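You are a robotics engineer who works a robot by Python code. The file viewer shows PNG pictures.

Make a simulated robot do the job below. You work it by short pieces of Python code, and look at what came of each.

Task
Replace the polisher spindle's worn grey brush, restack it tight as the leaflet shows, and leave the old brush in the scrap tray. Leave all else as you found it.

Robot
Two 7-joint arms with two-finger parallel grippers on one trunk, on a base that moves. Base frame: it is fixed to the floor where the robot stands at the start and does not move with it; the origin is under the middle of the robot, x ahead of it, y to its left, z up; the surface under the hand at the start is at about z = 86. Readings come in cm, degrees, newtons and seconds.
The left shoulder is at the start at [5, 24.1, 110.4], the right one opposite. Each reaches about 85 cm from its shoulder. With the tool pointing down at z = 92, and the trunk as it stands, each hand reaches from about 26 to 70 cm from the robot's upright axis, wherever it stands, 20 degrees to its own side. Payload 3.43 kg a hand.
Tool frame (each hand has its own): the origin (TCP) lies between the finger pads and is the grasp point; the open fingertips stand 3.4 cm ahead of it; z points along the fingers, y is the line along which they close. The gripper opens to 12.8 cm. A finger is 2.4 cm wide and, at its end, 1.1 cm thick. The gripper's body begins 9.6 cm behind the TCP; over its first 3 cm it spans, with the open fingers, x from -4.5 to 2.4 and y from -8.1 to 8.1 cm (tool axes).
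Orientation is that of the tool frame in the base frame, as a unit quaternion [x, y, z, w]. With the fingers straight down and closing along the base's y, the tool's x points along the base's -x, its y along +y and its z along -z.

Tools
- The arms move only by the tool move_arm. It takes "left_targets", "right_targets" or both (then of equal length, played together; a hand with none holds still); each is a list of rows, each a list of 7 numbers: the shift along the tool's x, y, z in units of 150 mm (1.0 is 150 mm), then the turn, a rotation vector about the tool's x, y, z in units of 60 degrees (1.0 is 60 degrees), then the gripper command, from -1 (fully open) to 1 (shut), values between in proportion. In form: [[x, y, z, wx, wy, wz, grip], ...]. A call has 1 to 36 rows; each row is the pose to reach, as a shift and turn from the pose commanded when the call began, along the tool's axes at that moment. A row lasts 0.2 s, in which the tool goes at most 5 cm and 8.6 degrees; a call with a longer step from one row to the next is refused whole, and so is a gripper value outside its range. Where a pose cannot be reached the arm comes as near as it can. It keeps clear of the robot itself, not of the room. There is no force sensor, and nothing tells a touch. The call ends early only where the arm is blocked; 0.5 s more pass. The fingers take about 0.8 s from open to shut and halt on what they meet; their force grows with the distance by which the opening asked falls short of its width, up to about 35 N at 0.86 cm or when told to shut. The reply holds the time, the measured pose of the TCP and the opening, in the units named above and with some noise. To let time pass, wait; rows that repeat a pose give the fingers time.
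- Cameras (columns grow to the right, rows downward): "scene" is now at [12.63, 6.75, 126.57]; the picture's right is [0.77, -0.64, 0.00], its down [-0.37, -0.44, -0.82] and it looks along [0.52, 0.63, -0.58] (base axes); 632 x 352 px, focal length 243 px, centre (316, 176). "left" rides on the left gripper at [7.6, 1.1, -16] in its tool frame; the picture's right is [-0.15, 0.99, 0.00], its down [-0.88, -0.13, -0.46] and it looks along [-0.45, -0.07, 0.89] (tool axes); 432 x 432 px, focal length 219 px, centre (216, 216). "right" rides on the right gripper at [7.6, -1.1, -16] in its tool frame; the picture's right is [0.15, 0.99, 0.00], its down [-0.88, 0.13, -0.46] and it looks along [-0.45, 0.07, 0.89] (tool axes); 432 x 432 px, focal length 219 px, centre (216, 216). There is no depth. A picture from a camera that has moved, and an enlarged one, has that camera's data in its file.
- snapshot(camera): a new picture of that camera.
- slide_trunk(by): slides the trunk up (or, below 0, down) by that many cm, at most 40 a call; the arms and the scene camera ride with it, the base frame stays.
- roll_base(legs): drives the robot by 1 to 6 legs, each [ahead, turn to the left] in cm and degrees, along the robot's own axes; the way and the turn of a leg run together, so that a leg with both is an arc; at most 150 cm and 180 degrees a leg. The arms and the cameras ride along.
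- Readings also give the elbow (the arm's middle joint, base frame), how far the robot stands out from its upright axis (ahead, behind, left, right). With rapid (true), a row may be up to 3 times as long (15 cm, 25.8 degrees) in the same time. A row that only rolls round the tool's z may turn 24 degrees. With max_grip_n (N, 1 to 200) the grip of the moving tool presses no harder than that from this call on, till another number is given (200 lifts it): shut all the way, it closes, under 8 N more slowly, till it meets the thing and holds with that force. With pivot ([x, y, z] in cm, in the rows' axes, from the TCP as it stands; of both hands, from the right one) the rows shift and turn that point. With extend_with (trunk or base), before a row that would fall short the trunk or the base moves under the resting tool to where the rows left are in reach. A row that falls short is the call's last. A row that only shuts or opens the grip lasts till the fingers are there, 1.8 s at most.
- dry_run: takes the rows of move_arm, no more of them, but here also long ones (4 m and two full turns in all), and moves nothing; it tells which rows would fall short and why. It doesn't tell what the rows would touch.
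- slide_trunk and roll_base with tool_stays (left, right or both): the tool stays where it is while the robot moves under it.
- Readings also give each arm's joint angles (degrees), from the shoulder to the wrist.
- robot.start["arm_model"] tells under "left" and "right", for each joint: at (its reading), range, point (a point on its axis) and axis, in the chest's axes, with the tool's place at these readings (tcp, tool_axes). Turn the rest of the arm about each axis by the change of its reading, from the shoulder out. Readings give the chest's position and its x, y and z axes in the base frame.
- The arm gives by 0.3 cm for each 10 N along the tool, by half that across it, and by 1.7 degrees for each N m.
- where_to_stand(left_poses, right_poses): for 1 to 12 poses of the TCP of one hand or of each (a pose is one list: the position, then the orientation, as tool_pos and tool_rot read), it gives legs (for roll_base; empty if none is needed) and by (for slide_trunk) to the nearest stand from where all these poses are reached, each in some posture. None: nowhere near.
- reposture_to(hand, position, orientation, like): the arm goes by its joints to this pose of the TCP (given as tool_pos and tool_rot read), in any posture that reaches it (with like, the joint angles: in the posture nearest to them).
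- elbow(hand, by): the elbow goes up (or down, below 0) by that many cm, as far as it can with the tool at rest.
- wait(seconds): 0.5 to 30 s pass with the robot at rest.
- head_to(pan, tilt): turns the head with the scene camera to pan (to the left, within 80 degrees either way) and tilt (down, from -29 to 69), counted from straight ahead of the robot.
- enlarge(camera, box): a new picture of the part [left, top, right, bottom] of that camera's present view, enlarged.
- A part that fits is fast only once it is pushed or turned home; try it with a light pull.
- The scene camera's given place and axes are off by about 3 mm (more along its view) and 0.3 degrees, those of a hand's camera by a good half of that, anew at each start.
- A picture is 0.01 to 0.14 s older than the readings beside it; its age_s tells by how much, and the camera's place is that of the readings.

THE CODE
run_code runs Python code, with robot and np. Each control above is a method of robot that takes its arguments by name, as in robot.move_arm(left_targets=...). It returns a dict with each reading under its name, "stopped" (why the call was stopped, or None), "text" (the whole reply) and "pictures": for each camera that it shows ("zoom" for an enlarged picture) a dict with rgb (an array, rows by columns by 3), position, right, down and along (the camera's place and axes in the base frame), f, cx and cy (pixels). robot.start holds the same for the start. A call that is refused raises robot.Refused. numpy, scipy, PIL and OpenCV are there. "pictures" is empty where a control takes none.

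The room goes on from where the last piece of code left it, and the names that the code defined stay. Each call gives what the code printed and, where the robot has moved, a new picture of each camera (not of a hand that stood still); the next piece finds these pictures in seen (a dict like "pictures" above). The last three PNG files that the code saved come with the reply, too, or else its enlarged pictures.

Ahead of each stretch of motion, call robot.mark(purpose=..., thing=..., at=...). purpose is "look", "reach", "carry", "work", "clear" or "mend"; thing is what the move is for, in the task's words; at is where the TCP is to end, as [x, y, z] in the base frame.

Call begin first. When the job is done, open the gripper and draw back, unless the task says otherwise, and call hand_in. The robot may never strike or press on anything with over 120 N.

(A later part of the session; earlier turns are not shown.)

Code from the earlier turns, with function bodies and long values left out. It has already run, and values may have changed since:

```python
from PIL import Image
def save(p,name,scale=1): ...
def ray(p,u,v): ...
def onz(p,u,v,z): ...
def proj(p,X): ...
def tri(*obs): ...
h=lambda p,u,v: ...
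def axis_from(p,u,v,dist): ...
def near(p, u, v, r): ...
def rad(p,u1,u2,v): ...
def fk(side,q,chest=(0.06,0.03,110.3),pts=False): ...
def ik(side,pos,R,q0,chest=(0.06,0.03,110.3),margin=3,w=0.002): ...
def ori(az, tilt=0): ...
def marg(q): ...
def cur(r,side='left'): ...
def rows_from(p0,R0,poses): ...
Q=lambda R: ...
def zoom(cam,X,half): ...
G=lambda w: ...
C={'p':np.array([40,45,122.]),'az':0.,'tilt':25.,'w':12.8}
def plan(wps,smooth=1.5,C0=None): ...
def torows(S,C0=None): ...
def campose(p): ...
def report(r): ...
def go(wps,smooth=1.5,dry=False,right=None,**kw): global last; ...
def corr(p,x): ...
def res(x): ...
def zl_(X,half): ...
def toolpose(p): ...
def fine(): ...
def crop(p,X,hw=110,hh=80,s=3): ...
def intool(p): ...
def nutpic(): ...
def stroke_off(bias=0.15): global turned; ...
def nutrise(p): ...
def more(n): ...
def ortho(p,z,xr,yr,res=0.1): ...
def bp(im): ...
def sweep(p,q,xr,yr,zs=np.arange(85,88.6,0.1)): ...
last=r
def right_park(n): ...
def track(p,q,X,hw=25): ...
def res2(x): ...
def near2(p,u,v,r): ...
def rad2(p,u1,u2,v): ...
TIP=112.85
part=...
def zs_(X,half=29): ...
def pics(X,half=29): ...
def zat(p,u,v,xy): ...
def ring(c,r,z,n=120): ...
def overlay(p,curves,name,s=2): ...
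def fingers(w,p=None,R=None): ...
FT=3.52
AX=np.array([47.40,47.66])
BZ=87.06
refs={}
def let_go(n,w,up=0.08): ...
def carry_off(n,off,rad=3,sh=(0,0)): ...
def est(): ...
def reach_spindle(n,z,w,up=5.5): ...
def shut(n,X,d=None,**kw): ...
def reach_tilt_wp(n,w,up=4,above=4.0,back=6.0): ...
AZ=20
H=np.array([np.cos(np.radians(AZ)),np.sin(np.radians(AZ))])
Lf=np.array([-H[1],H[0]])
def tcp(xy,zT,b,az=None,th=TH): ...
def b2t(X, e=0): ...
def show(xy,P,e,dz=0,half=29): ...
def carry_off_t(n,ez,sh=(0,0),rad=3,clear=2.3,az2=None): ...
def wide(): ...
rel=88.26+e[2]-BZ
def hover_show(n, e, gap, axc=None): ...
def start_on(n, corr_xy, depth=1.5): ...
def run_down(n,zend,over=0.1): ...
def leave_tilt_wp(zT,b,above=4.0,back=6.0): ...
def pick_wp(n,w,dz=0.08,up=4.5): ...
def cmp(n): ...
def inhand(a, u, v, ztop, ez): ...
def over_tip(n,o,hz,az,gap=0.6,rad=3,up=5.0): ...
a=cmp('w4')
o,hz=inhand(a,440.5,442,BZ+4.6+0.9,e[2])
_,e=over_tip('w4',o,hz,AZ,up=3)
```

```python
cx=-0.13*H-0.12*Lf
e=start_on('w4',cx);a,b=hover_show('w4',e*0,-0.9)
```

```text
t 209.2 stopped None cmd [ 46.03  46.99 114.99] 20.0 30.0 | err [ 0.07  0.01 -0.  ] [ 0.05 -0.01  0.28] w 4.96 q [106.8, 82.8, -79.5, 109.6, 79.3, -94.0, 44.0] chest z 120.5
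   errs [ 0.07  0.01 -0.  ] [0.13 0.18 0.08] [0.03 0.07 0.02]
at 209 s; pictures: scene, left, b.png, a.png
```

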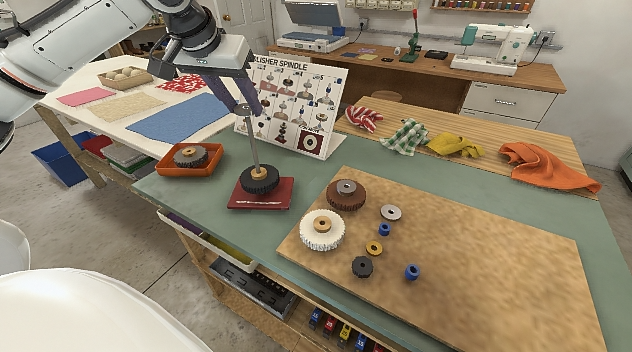

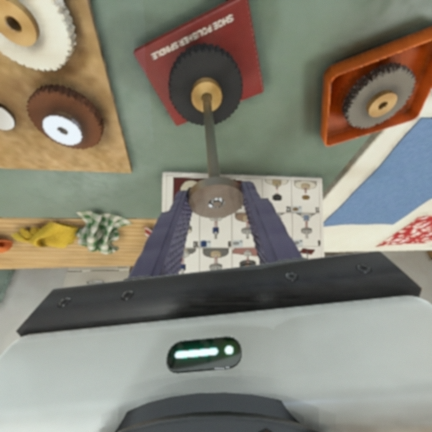

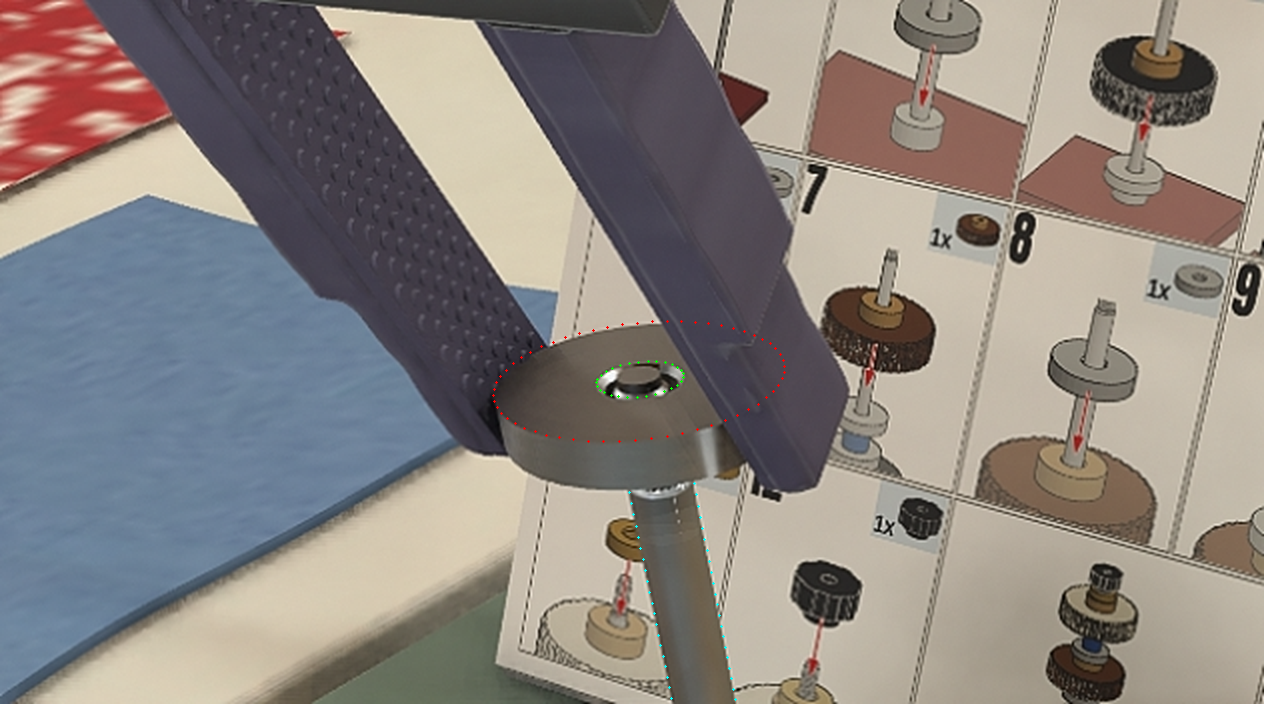

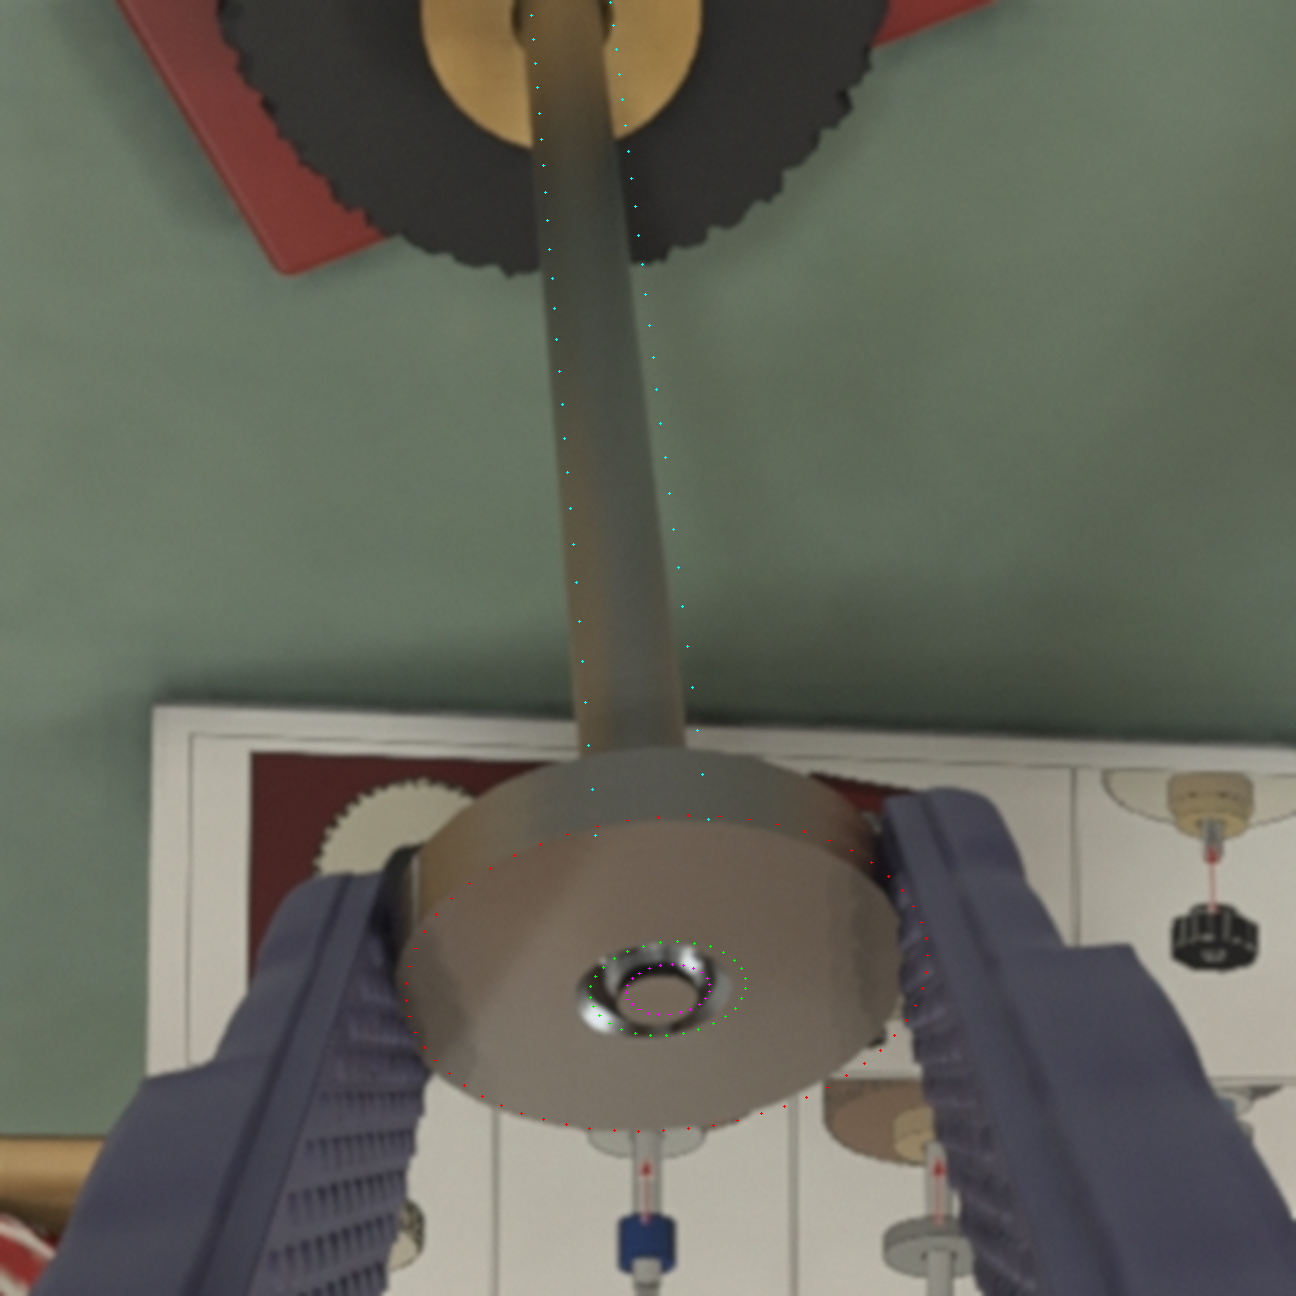

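```python
def run_down(n,zend,over=0.08,back=(0,0)):
    p=C['p'].copy();L=p[2]-zend;q=p[:2]+np.array(back)
    wp=[]
    if L>4: wp+=[dict(d=[*(np.array(back)*0.5),-2.0],v=0.6),dict(p=[*q,zend+1.0],v=1.4)]
    wp+=[dict(p=[*q,zend-over],v=0.5)]
    go(wp);return est()
e=run_down('w4',part['w4']['zend'],back=-0.4*cx)
a,b=show(AX,part['w4'],e)
assert abs(e[2])<0.3
let_go('w4',7.4,0.08)
wp=leave_tilt_wp(94.3,0.4)
wp+=[dict(p=tcp((46,14),98,0.45,-5),az=-5)]+pick_wp('sp5',5.0,dz=0.08,up=5.5)
go(wp);e=est();a=cmp('sp5')
```

```text
t 213.0 stopped None cmd [46.06 47.05 97.31] 20.0 30.0 | err [0.1  0.04 0.13] [ 0.21 -0.1   0.2 ] w 4.96 q [86.0, 88.8, -91.2, 116.4, 63.5, -66.2, 53.9] chest z 120.51
   errs [0.1  0.04 0.13] [0.11 0.13 0.08] [0.07 0.02 0.06]
t 214.2 stopped None cmd [46.06 47.05 97.39] 20.0 30.0 | err [ 0.07 -0.13  0.14] [ 0.21 -0.1   0.2 ] w 7.37 q [86.0, 88.7, -91.0, 116.5, 63.6, -66.5, 54.0] chest z 120.5
t 218.7 stopped None cmd [45.71  4.23 90.94] -10.0 30.0 | err [0.06 0.04 0.17] [ 0.16 -0.04  0.06] w 4.96 q [79.1, 26.4, -96.4, 116.9, 46.1, -81.3, 85.5] chest z 120.42
   errs [0.06 0.04 0.17] [0.03 0.08 0.2 ] [0.05 0.06 0.07]
at 219 s; pictures: scene, left, b.png, a.png
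```

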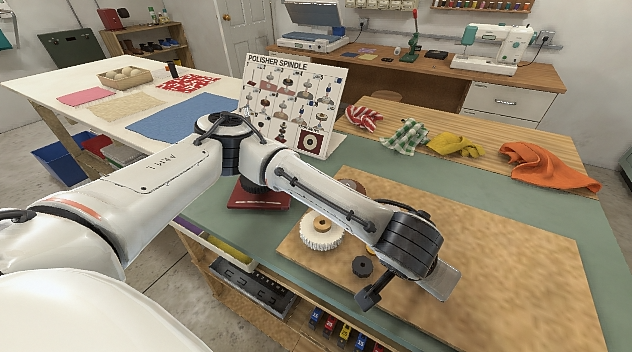

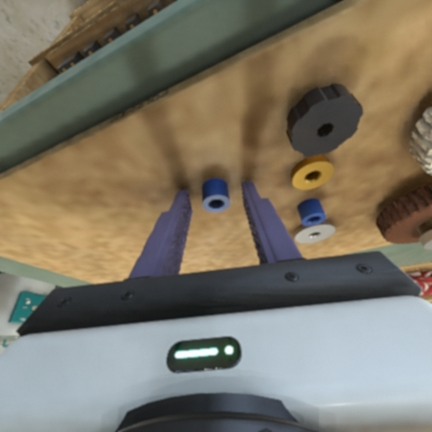

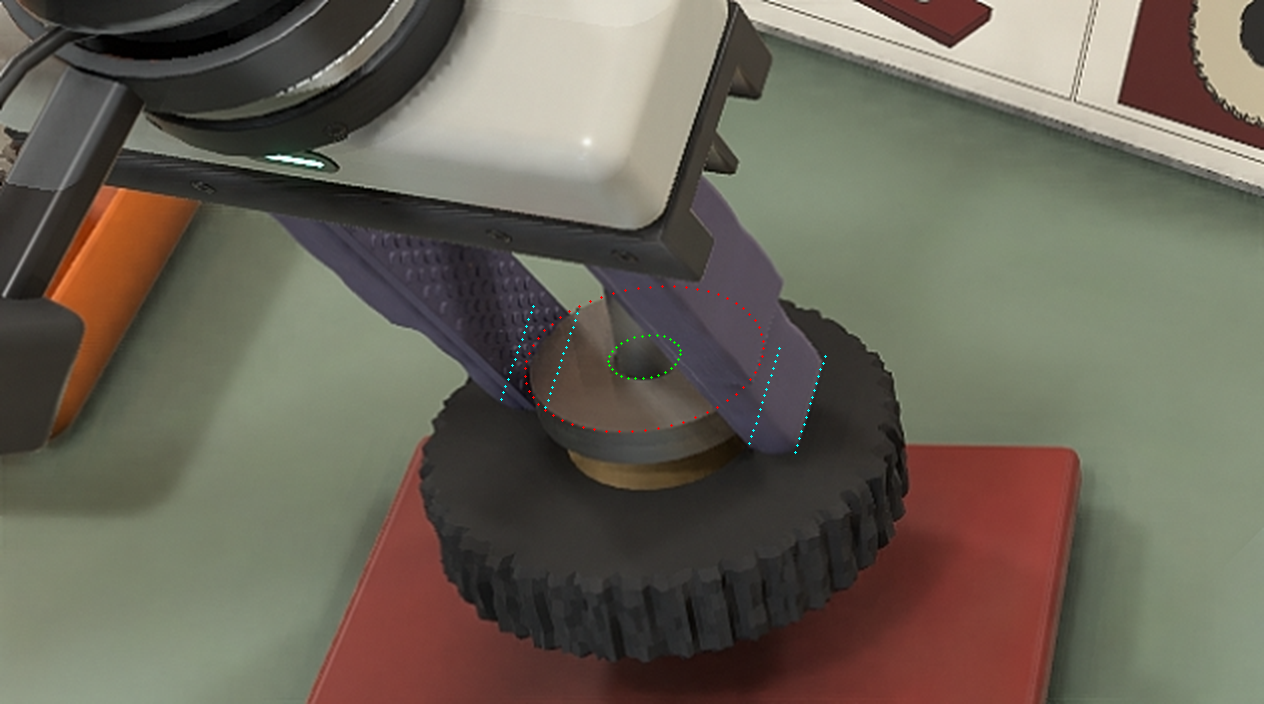

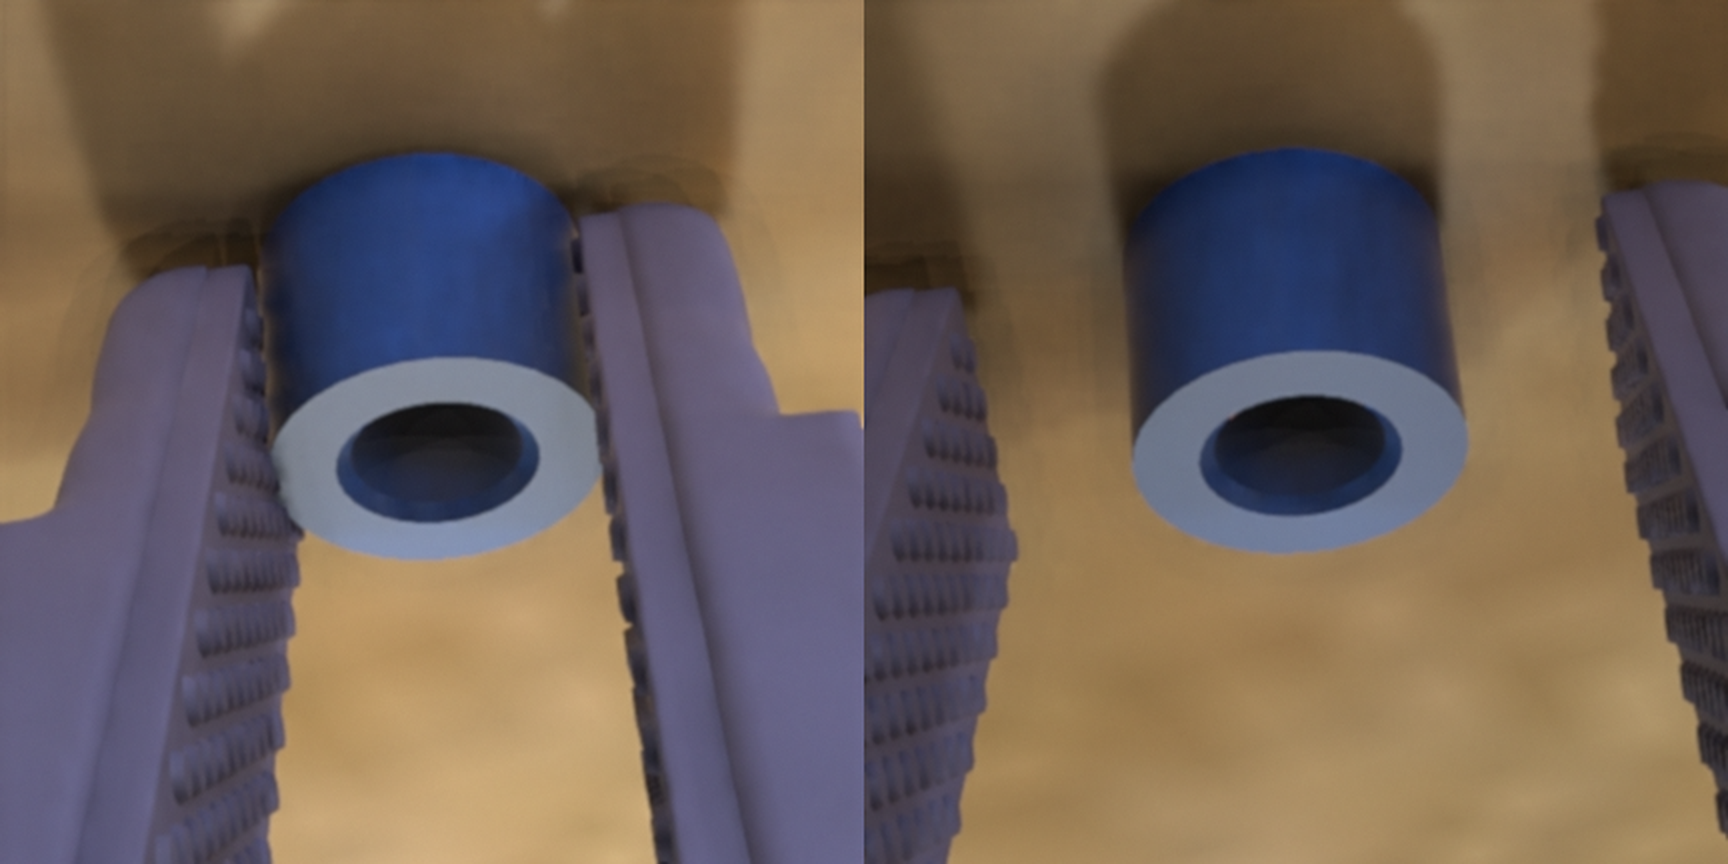

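```python
r=go([dict(w=0,n=1)],smooth=0,max_grip_n=22);e=est();a=intool(nutpic())
assert 2.2<last['left_grip_width']<2.7
o,hz=inhand(a,437.5,455.5,BZ+2.0,e[2]*0.7);print(o,hz,'nominal',FT*0.5-0.45)
BIAS=np.array([0.0,0.05])
o=o+np.array([BIAS@H,BIAS@Lf])
_,e=over_tip('sp5',o,hz,AZ,up=6)
```

```text
t 220.2 stopped None cmd [45.71  4.23 90.94] -10.0 30.0 | err [0.03 0.07 0.16] [ 0.16 -0.04  0.06] w 2.46 q [79.1, 26.4, -96.4, 117.0, 46.0, -81.3, 85.6] chest z 120.42
   errs [0.03 0.07 0.16] [0.   0.11 0.19] [0.03 0.03 0.1 ]
[1.33 0.01] 1.9799480003452743 nominal 1.31
t 224.5 stopped None cmd [ 46.15  47.14 117.43] 20.0 30.0 | err [0.17 0.1  0.11] [ 0.   -0.02  0.04] w 2.46 q [104.5, 80.1, -72.3, 106.2, 79.8, -98.7, 42.3] chest z 120.32
   errs [0.17 0.1  0.11] [0.23 0.16 0.08] [0.11 0.08 0.11]
at 224 s; pictures: scene, left, b.png, a.png
```

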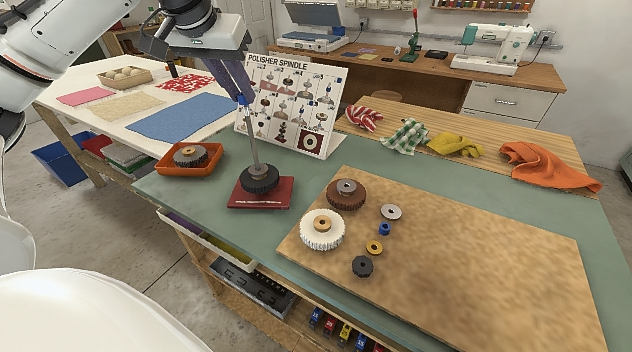

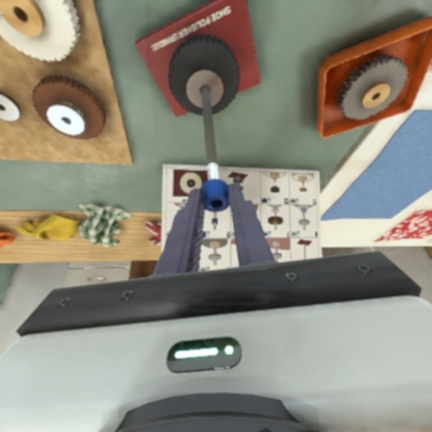

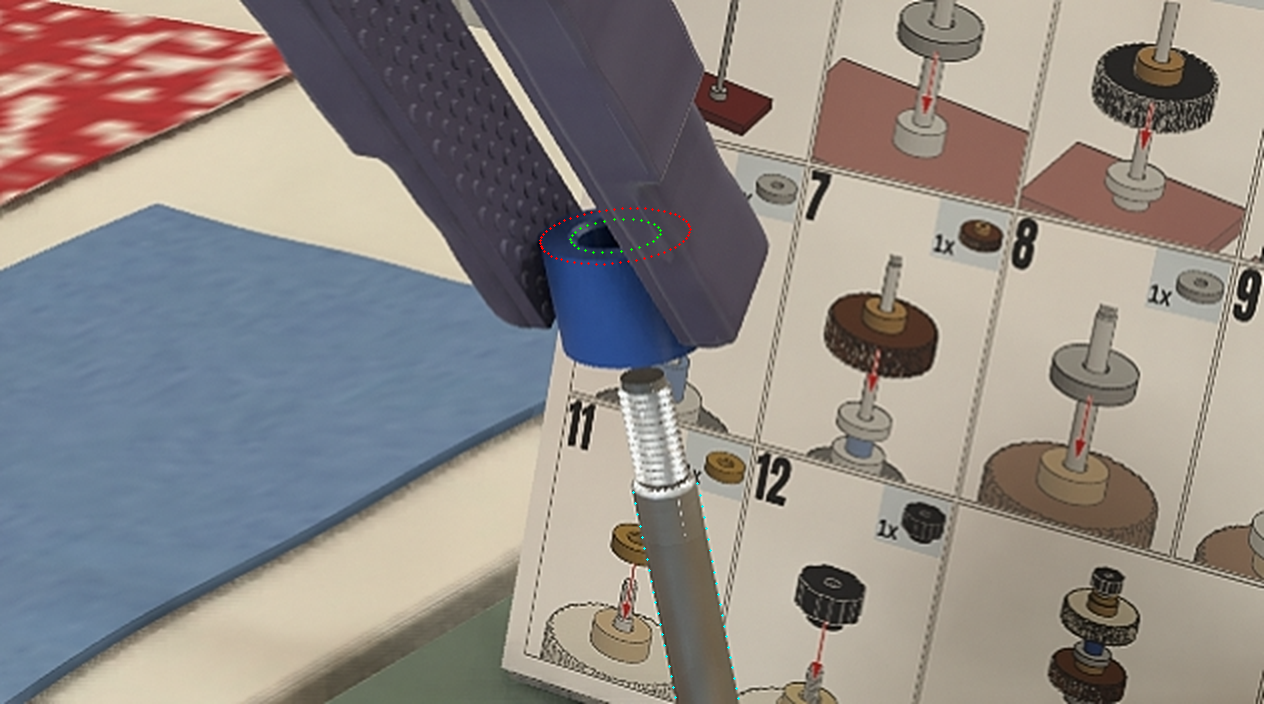

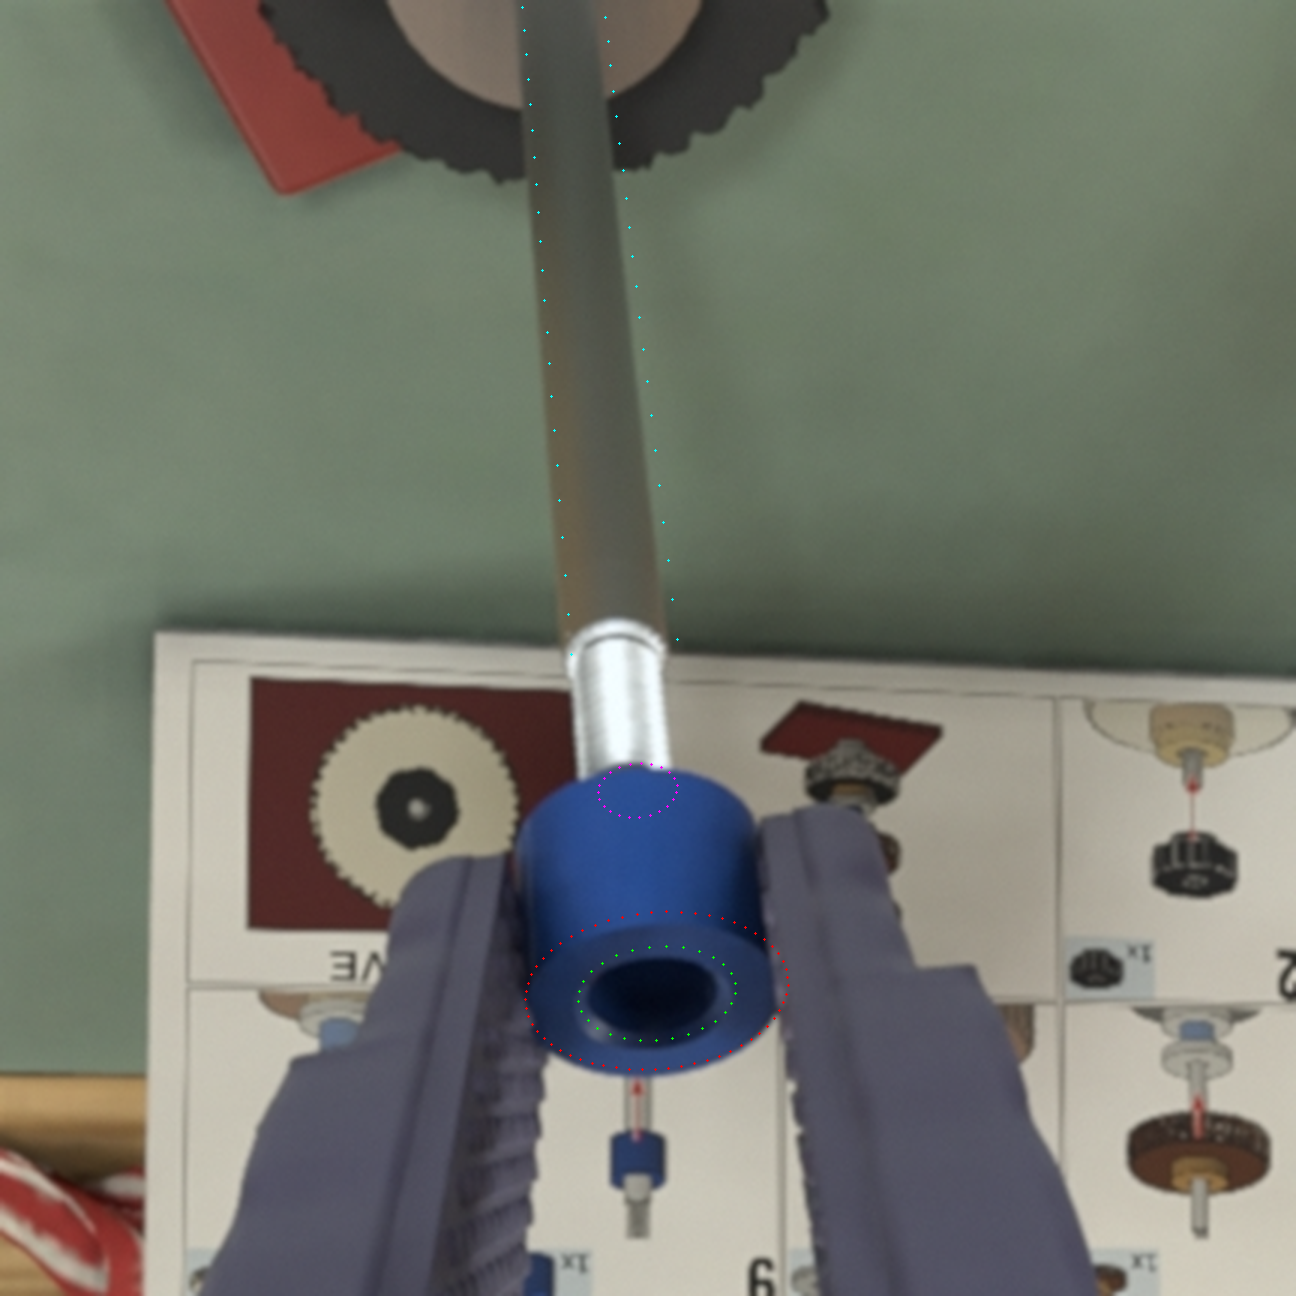

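```python
def slide_on(n,cx,keep=0.6,over=0.08):
    zend=part[n]['zend'];p=C['p'].copy();q1=p[:2]+cx;q2=p[:2]+keep*np.array(cx)
    wp=[dict(p=[*q1,p[2]-0.3],n=1),dict(p=[*q1,p[2]-1.3],v=0.4)]
    if p[2]-zend>4.6: wp+=[dict(p=[*(q1+q2)/2,p[2]-3.4],v=0.6),dict(p=[*q2,zend+1.0],v=1.4)]
    wp+=[dict(p=[*q2,zend-over],v=0.5)]
    go(wp,smooth=1.2);return est()
e=slide_on('sp5',-0.1*H-0.06*Lf)
a,b=show(AX,part['sp5'],e)
assert abs(e[2])<0.3
let_go('sp5',5.0,0.08)
go(leave_tilt_wp(96.15,0.45,above=3.0)+pick_wp('w6',7.4,dz=0.05));e=est();a=cmp('w6')
```

```text
t 228.9 stopped None cmd [46.11 47.09 99.15] 20.0 30.0 | err [-0.13  0.   -0.01] [ 0.13 -0.25  0.18] w 2.46 q [82.8, 89.2, -84.2, 116.7, 65.9, -69.1, 52.2] chest z 120.33
   errs [-0.13  0.   -0.01] [0.17 0.05 0.06] [-0.02 -0.01  0.01]
t 230.2 stopped None cmd [46.11 47.09 99.23] 20.0 30.0 | err [-0.13  0.    0.06] [ 0.1  -0.11  0.17] w 5.06 q [82.8, 89.1, -84.0, 116.6, 66.0, -69.4, 52.2] chest z 120.32
t 233.8 stopped None cmd [56.61 25.67 94.53] 20.0 30.0 | err [0.03 0.03 0.19] [-0.02  0.12  0.02] w 7.36 q [82.3, 46.9, -90.4, 103.0, 53.9, -79.2, 80.5] chest z 120.91
   errs [0.03 0.03 0.19] [0.13 0.04 0.19] [ 0.08 -0.02  0.21]
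at 234 s; pictures: scene, left, b.png, a.png
```

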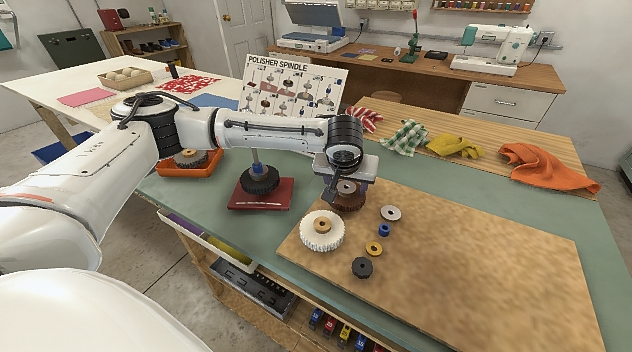

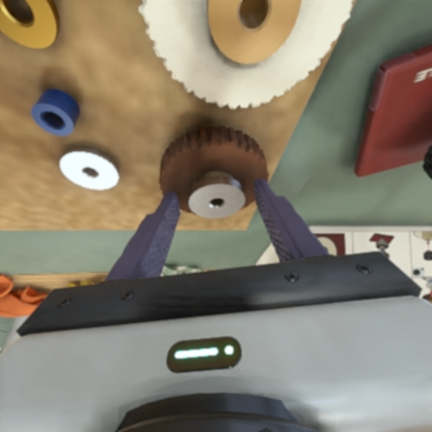

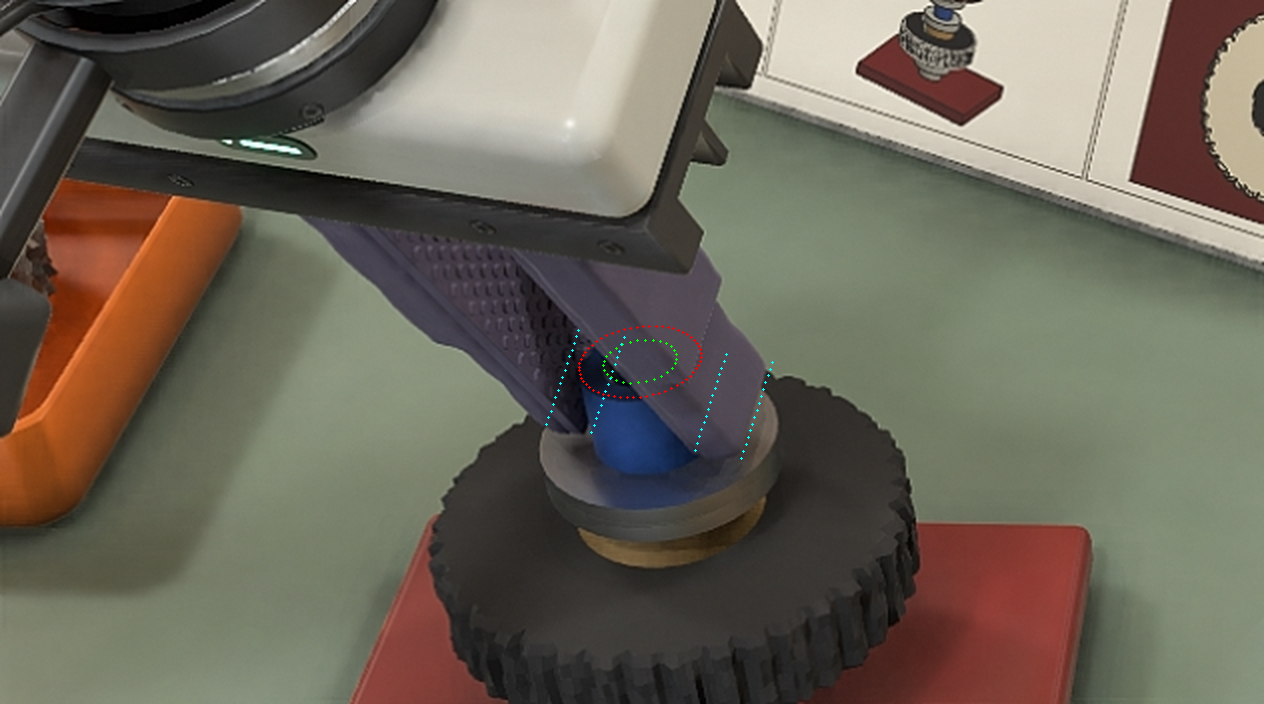

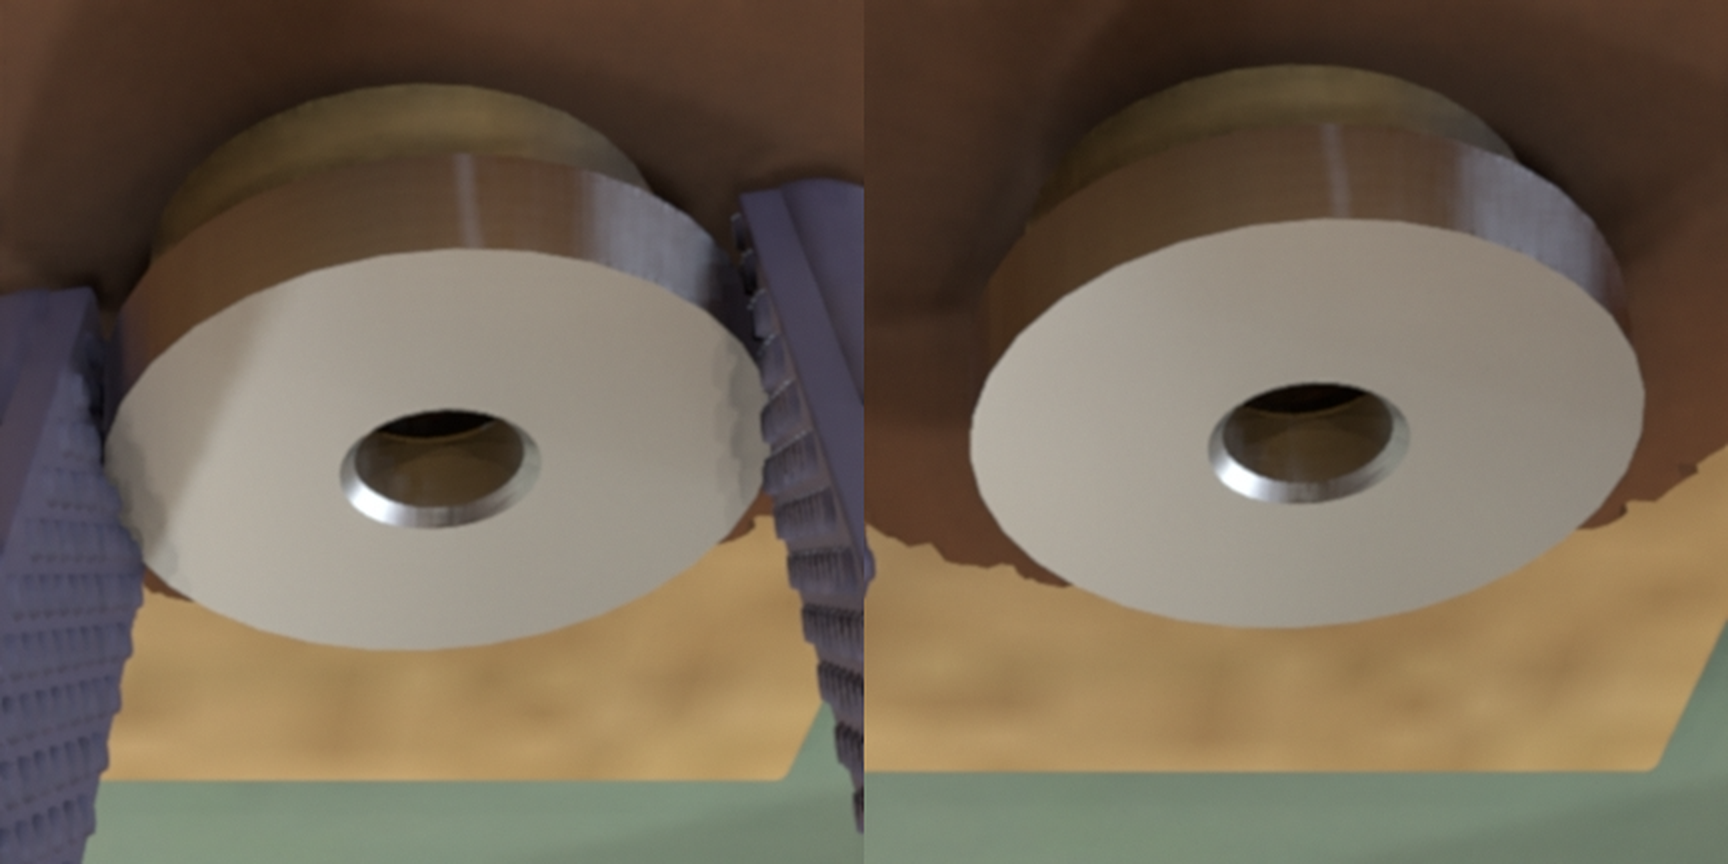

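```python
r=go([dict(w=0,n=1)],smooth=0,max_grip_n=25);e=est();a=intool(nutpic());save(a,'c.png',2)
assert 4.8<last['left_grip_width']<5.3
o,hz=inhand(a,440,443.5,BZ+4.6+0.9,e[2]*0.8);print(o,hz,'nominal',FT*0.5-0.2)
BIAS=np.array([0.05,0.08])
o=o+np.array([BIAS@H,BIAS@Lf])
_,e=over_tip('w6',o,hz,AZ,up=3)
```

```text
t 234.9 stopped None cmd [56.61 25.67 94.53] 20.0 30.0 | err [0.03 0.04 0.18] [ 0.   -0.02  0.04] w 4.96 q [82.3, 47.0, -90.4, 103.0, 53.9, -79.2, 80.5] chest z 120.91
   errs [0.03 0.04 0.18] [0.13 0.05 0.17] [0.08 0.07 0.21]
[1.38 0.04] 2.1223250501558937 nominal 1.56
t 238.4 stopped None cmd [ 46.07  47.08 116.47] 20.0 30.0 | err [-0.07 -0.01 -0.02] [-0.13  0.1  -0.01] w 4.96 q [104.3, 81.8, -74.2, 108.4, 79.8, -96.6, 43.1] chest z 120.59
   errs [-0.07 -0.01 -0.02] [-0.11  0.02  0.04] [-0.13 -0.01  0.03]
at 238 s; pictures: scene, left, c.png, b.png, a.png
```

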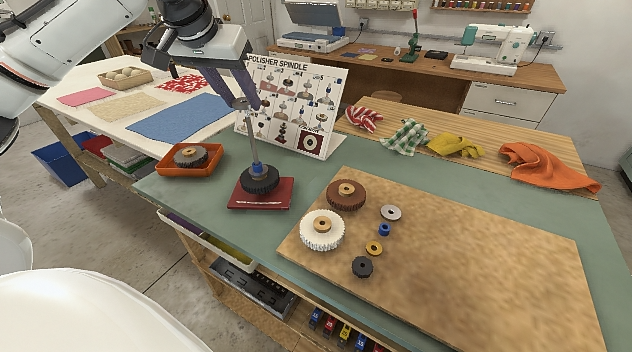

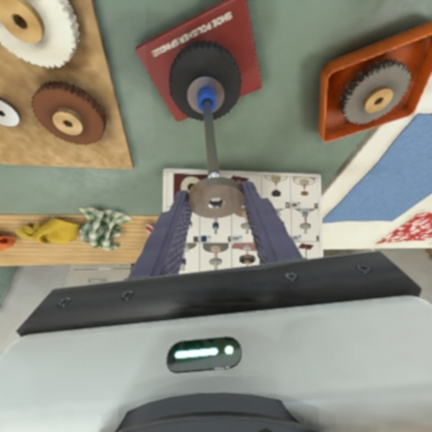

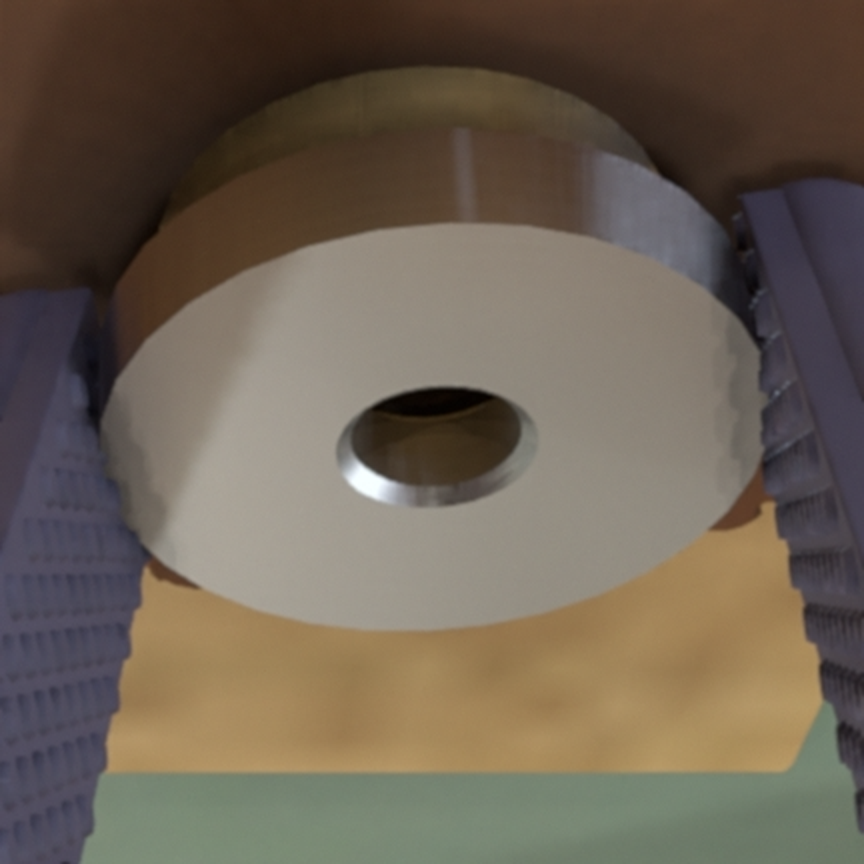

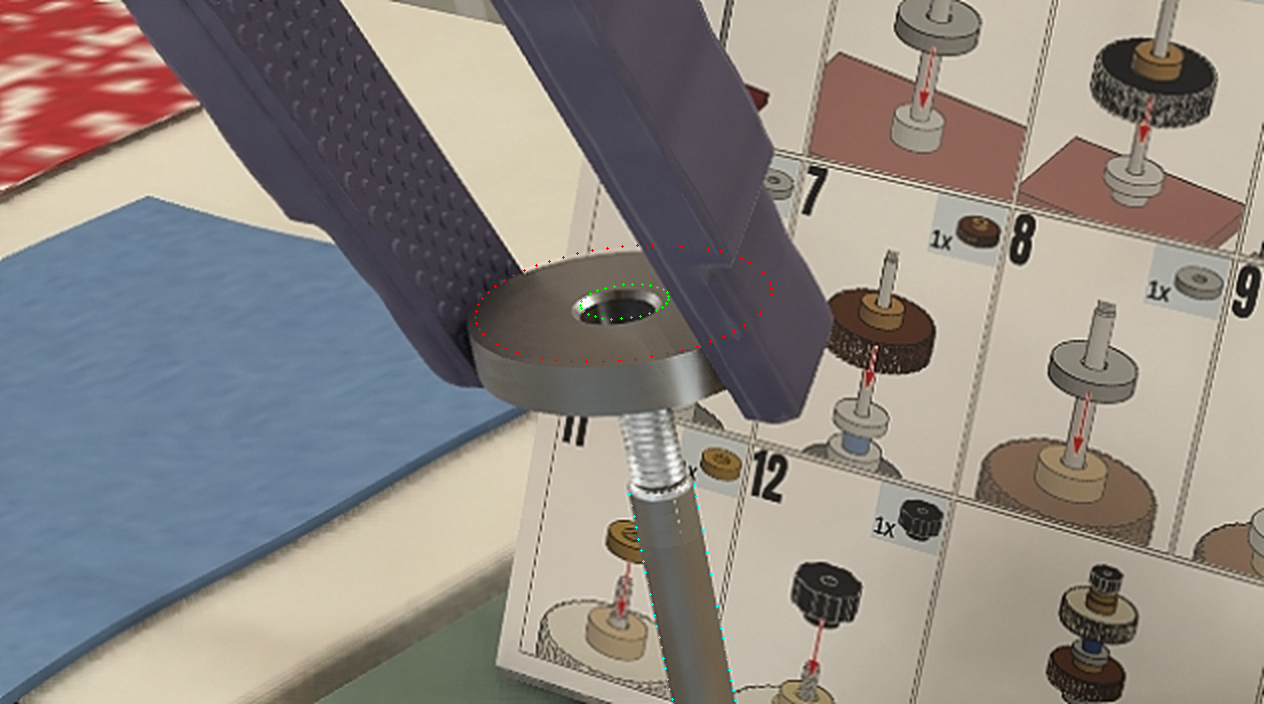

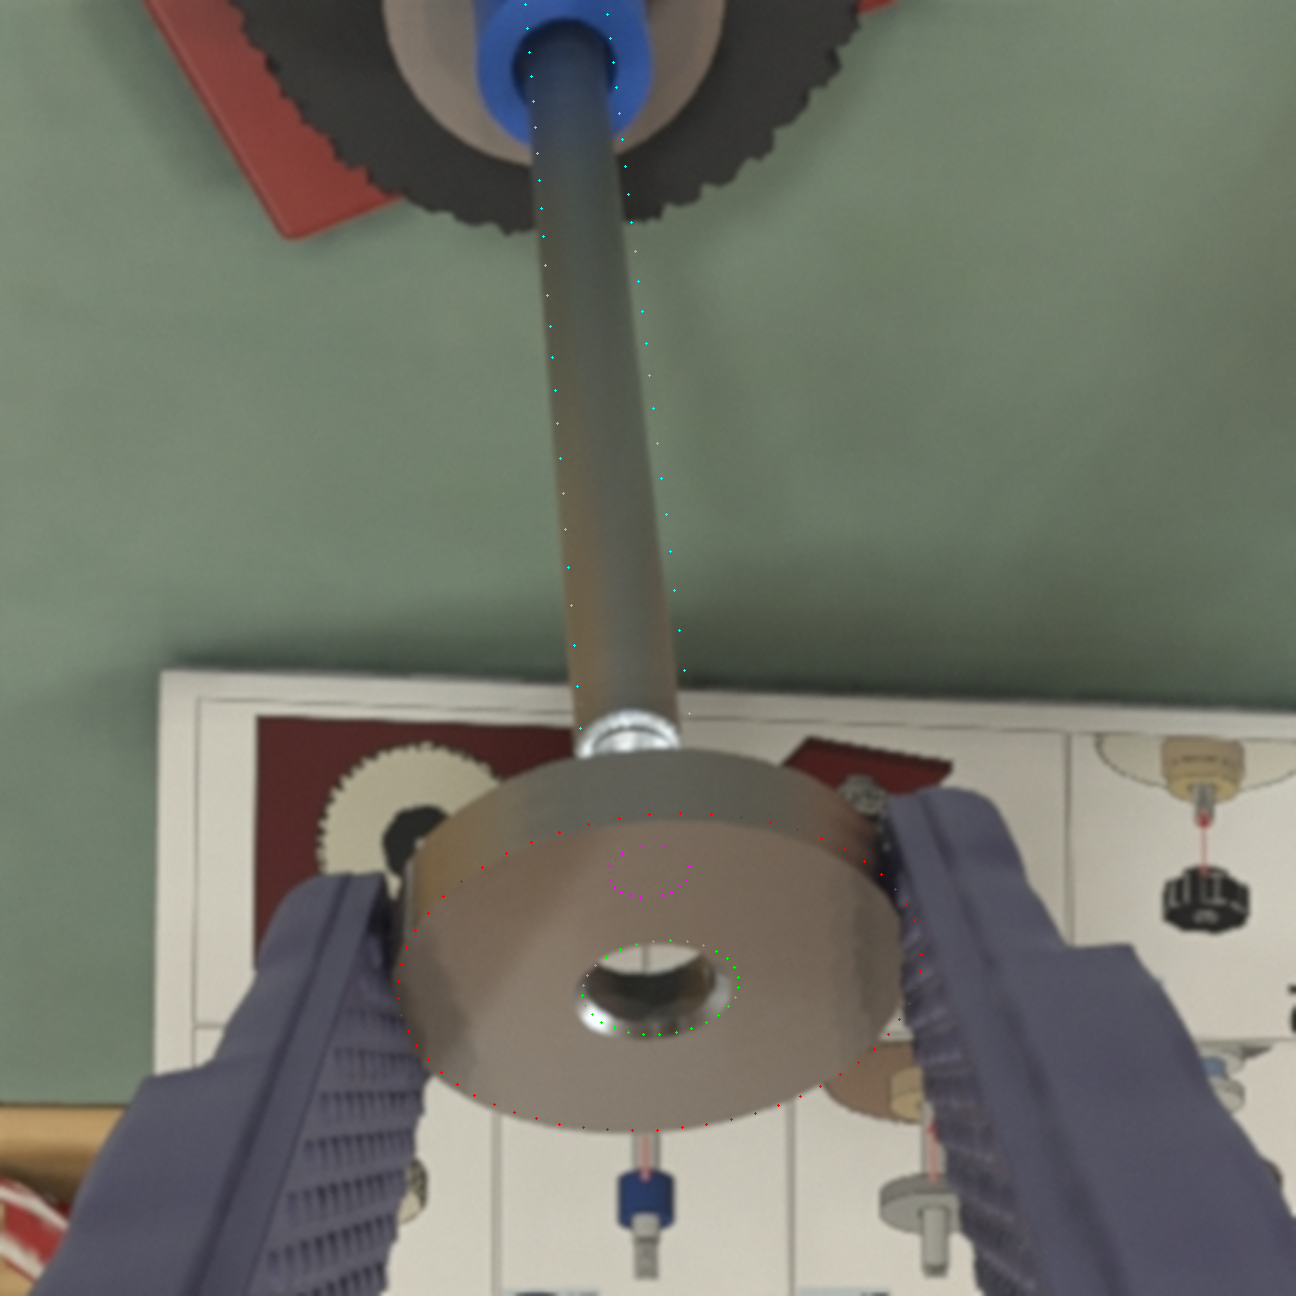

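```python
e=slide_on('w6',0.19*H,keep=0.7)
a,b=show(AX,part['w6'],e)
assert abs(e[2])<0.3
let_go('w6',7.4,0.08)
go(leave_tilt_wp(97.2,0.35,above=3.0)+pick_wp('brown',6.4,dz=0.08,up=5));e=est();a=cmp('brown')
```

```text
t 242.6 stopped None cmd [ 46.19  47.12 100.19] 20.0 30.0 | err [-0.05  0.04  0.18] [ 0.03 -0.01 -0.07] w 4.96 q [85.2, 89.1, -84.8, 116.3, 67.3, -70.6, 51.1] chest z 120.59
   errs [-0.05  0.04  0.18] [0.03 0.18 0.19] [-0.07  0.06  0.12]
t 243.8 stopped None cmd [ 46.19  47.12 100.27] 20.0 30.0 | err [-0.06  0.04  0.09] [-0.02  0.09  0.04] w 7.39 q [85.2, 89.1, -84.8, 116.3, 67.3, -70.6, 51.1] chest z 120.59
t 247.6 stopped None cmd [58.   26.   94.37] 0.0 0.0 | err [ 0.11 -0.05  0.05] [-0.11 -0.11 -0.11] w 6.37 q [86.0, 34.9, -88.0, 67.0, 87.0, -88.2, 32.0] chest z 120.74
   errs [ 0.11 -0.05  0.05] [0.02 0.04 0.04] [ 0.08 -0.04  0.08]
at 248 s; pictures: scene, left, b.png, a.png
```

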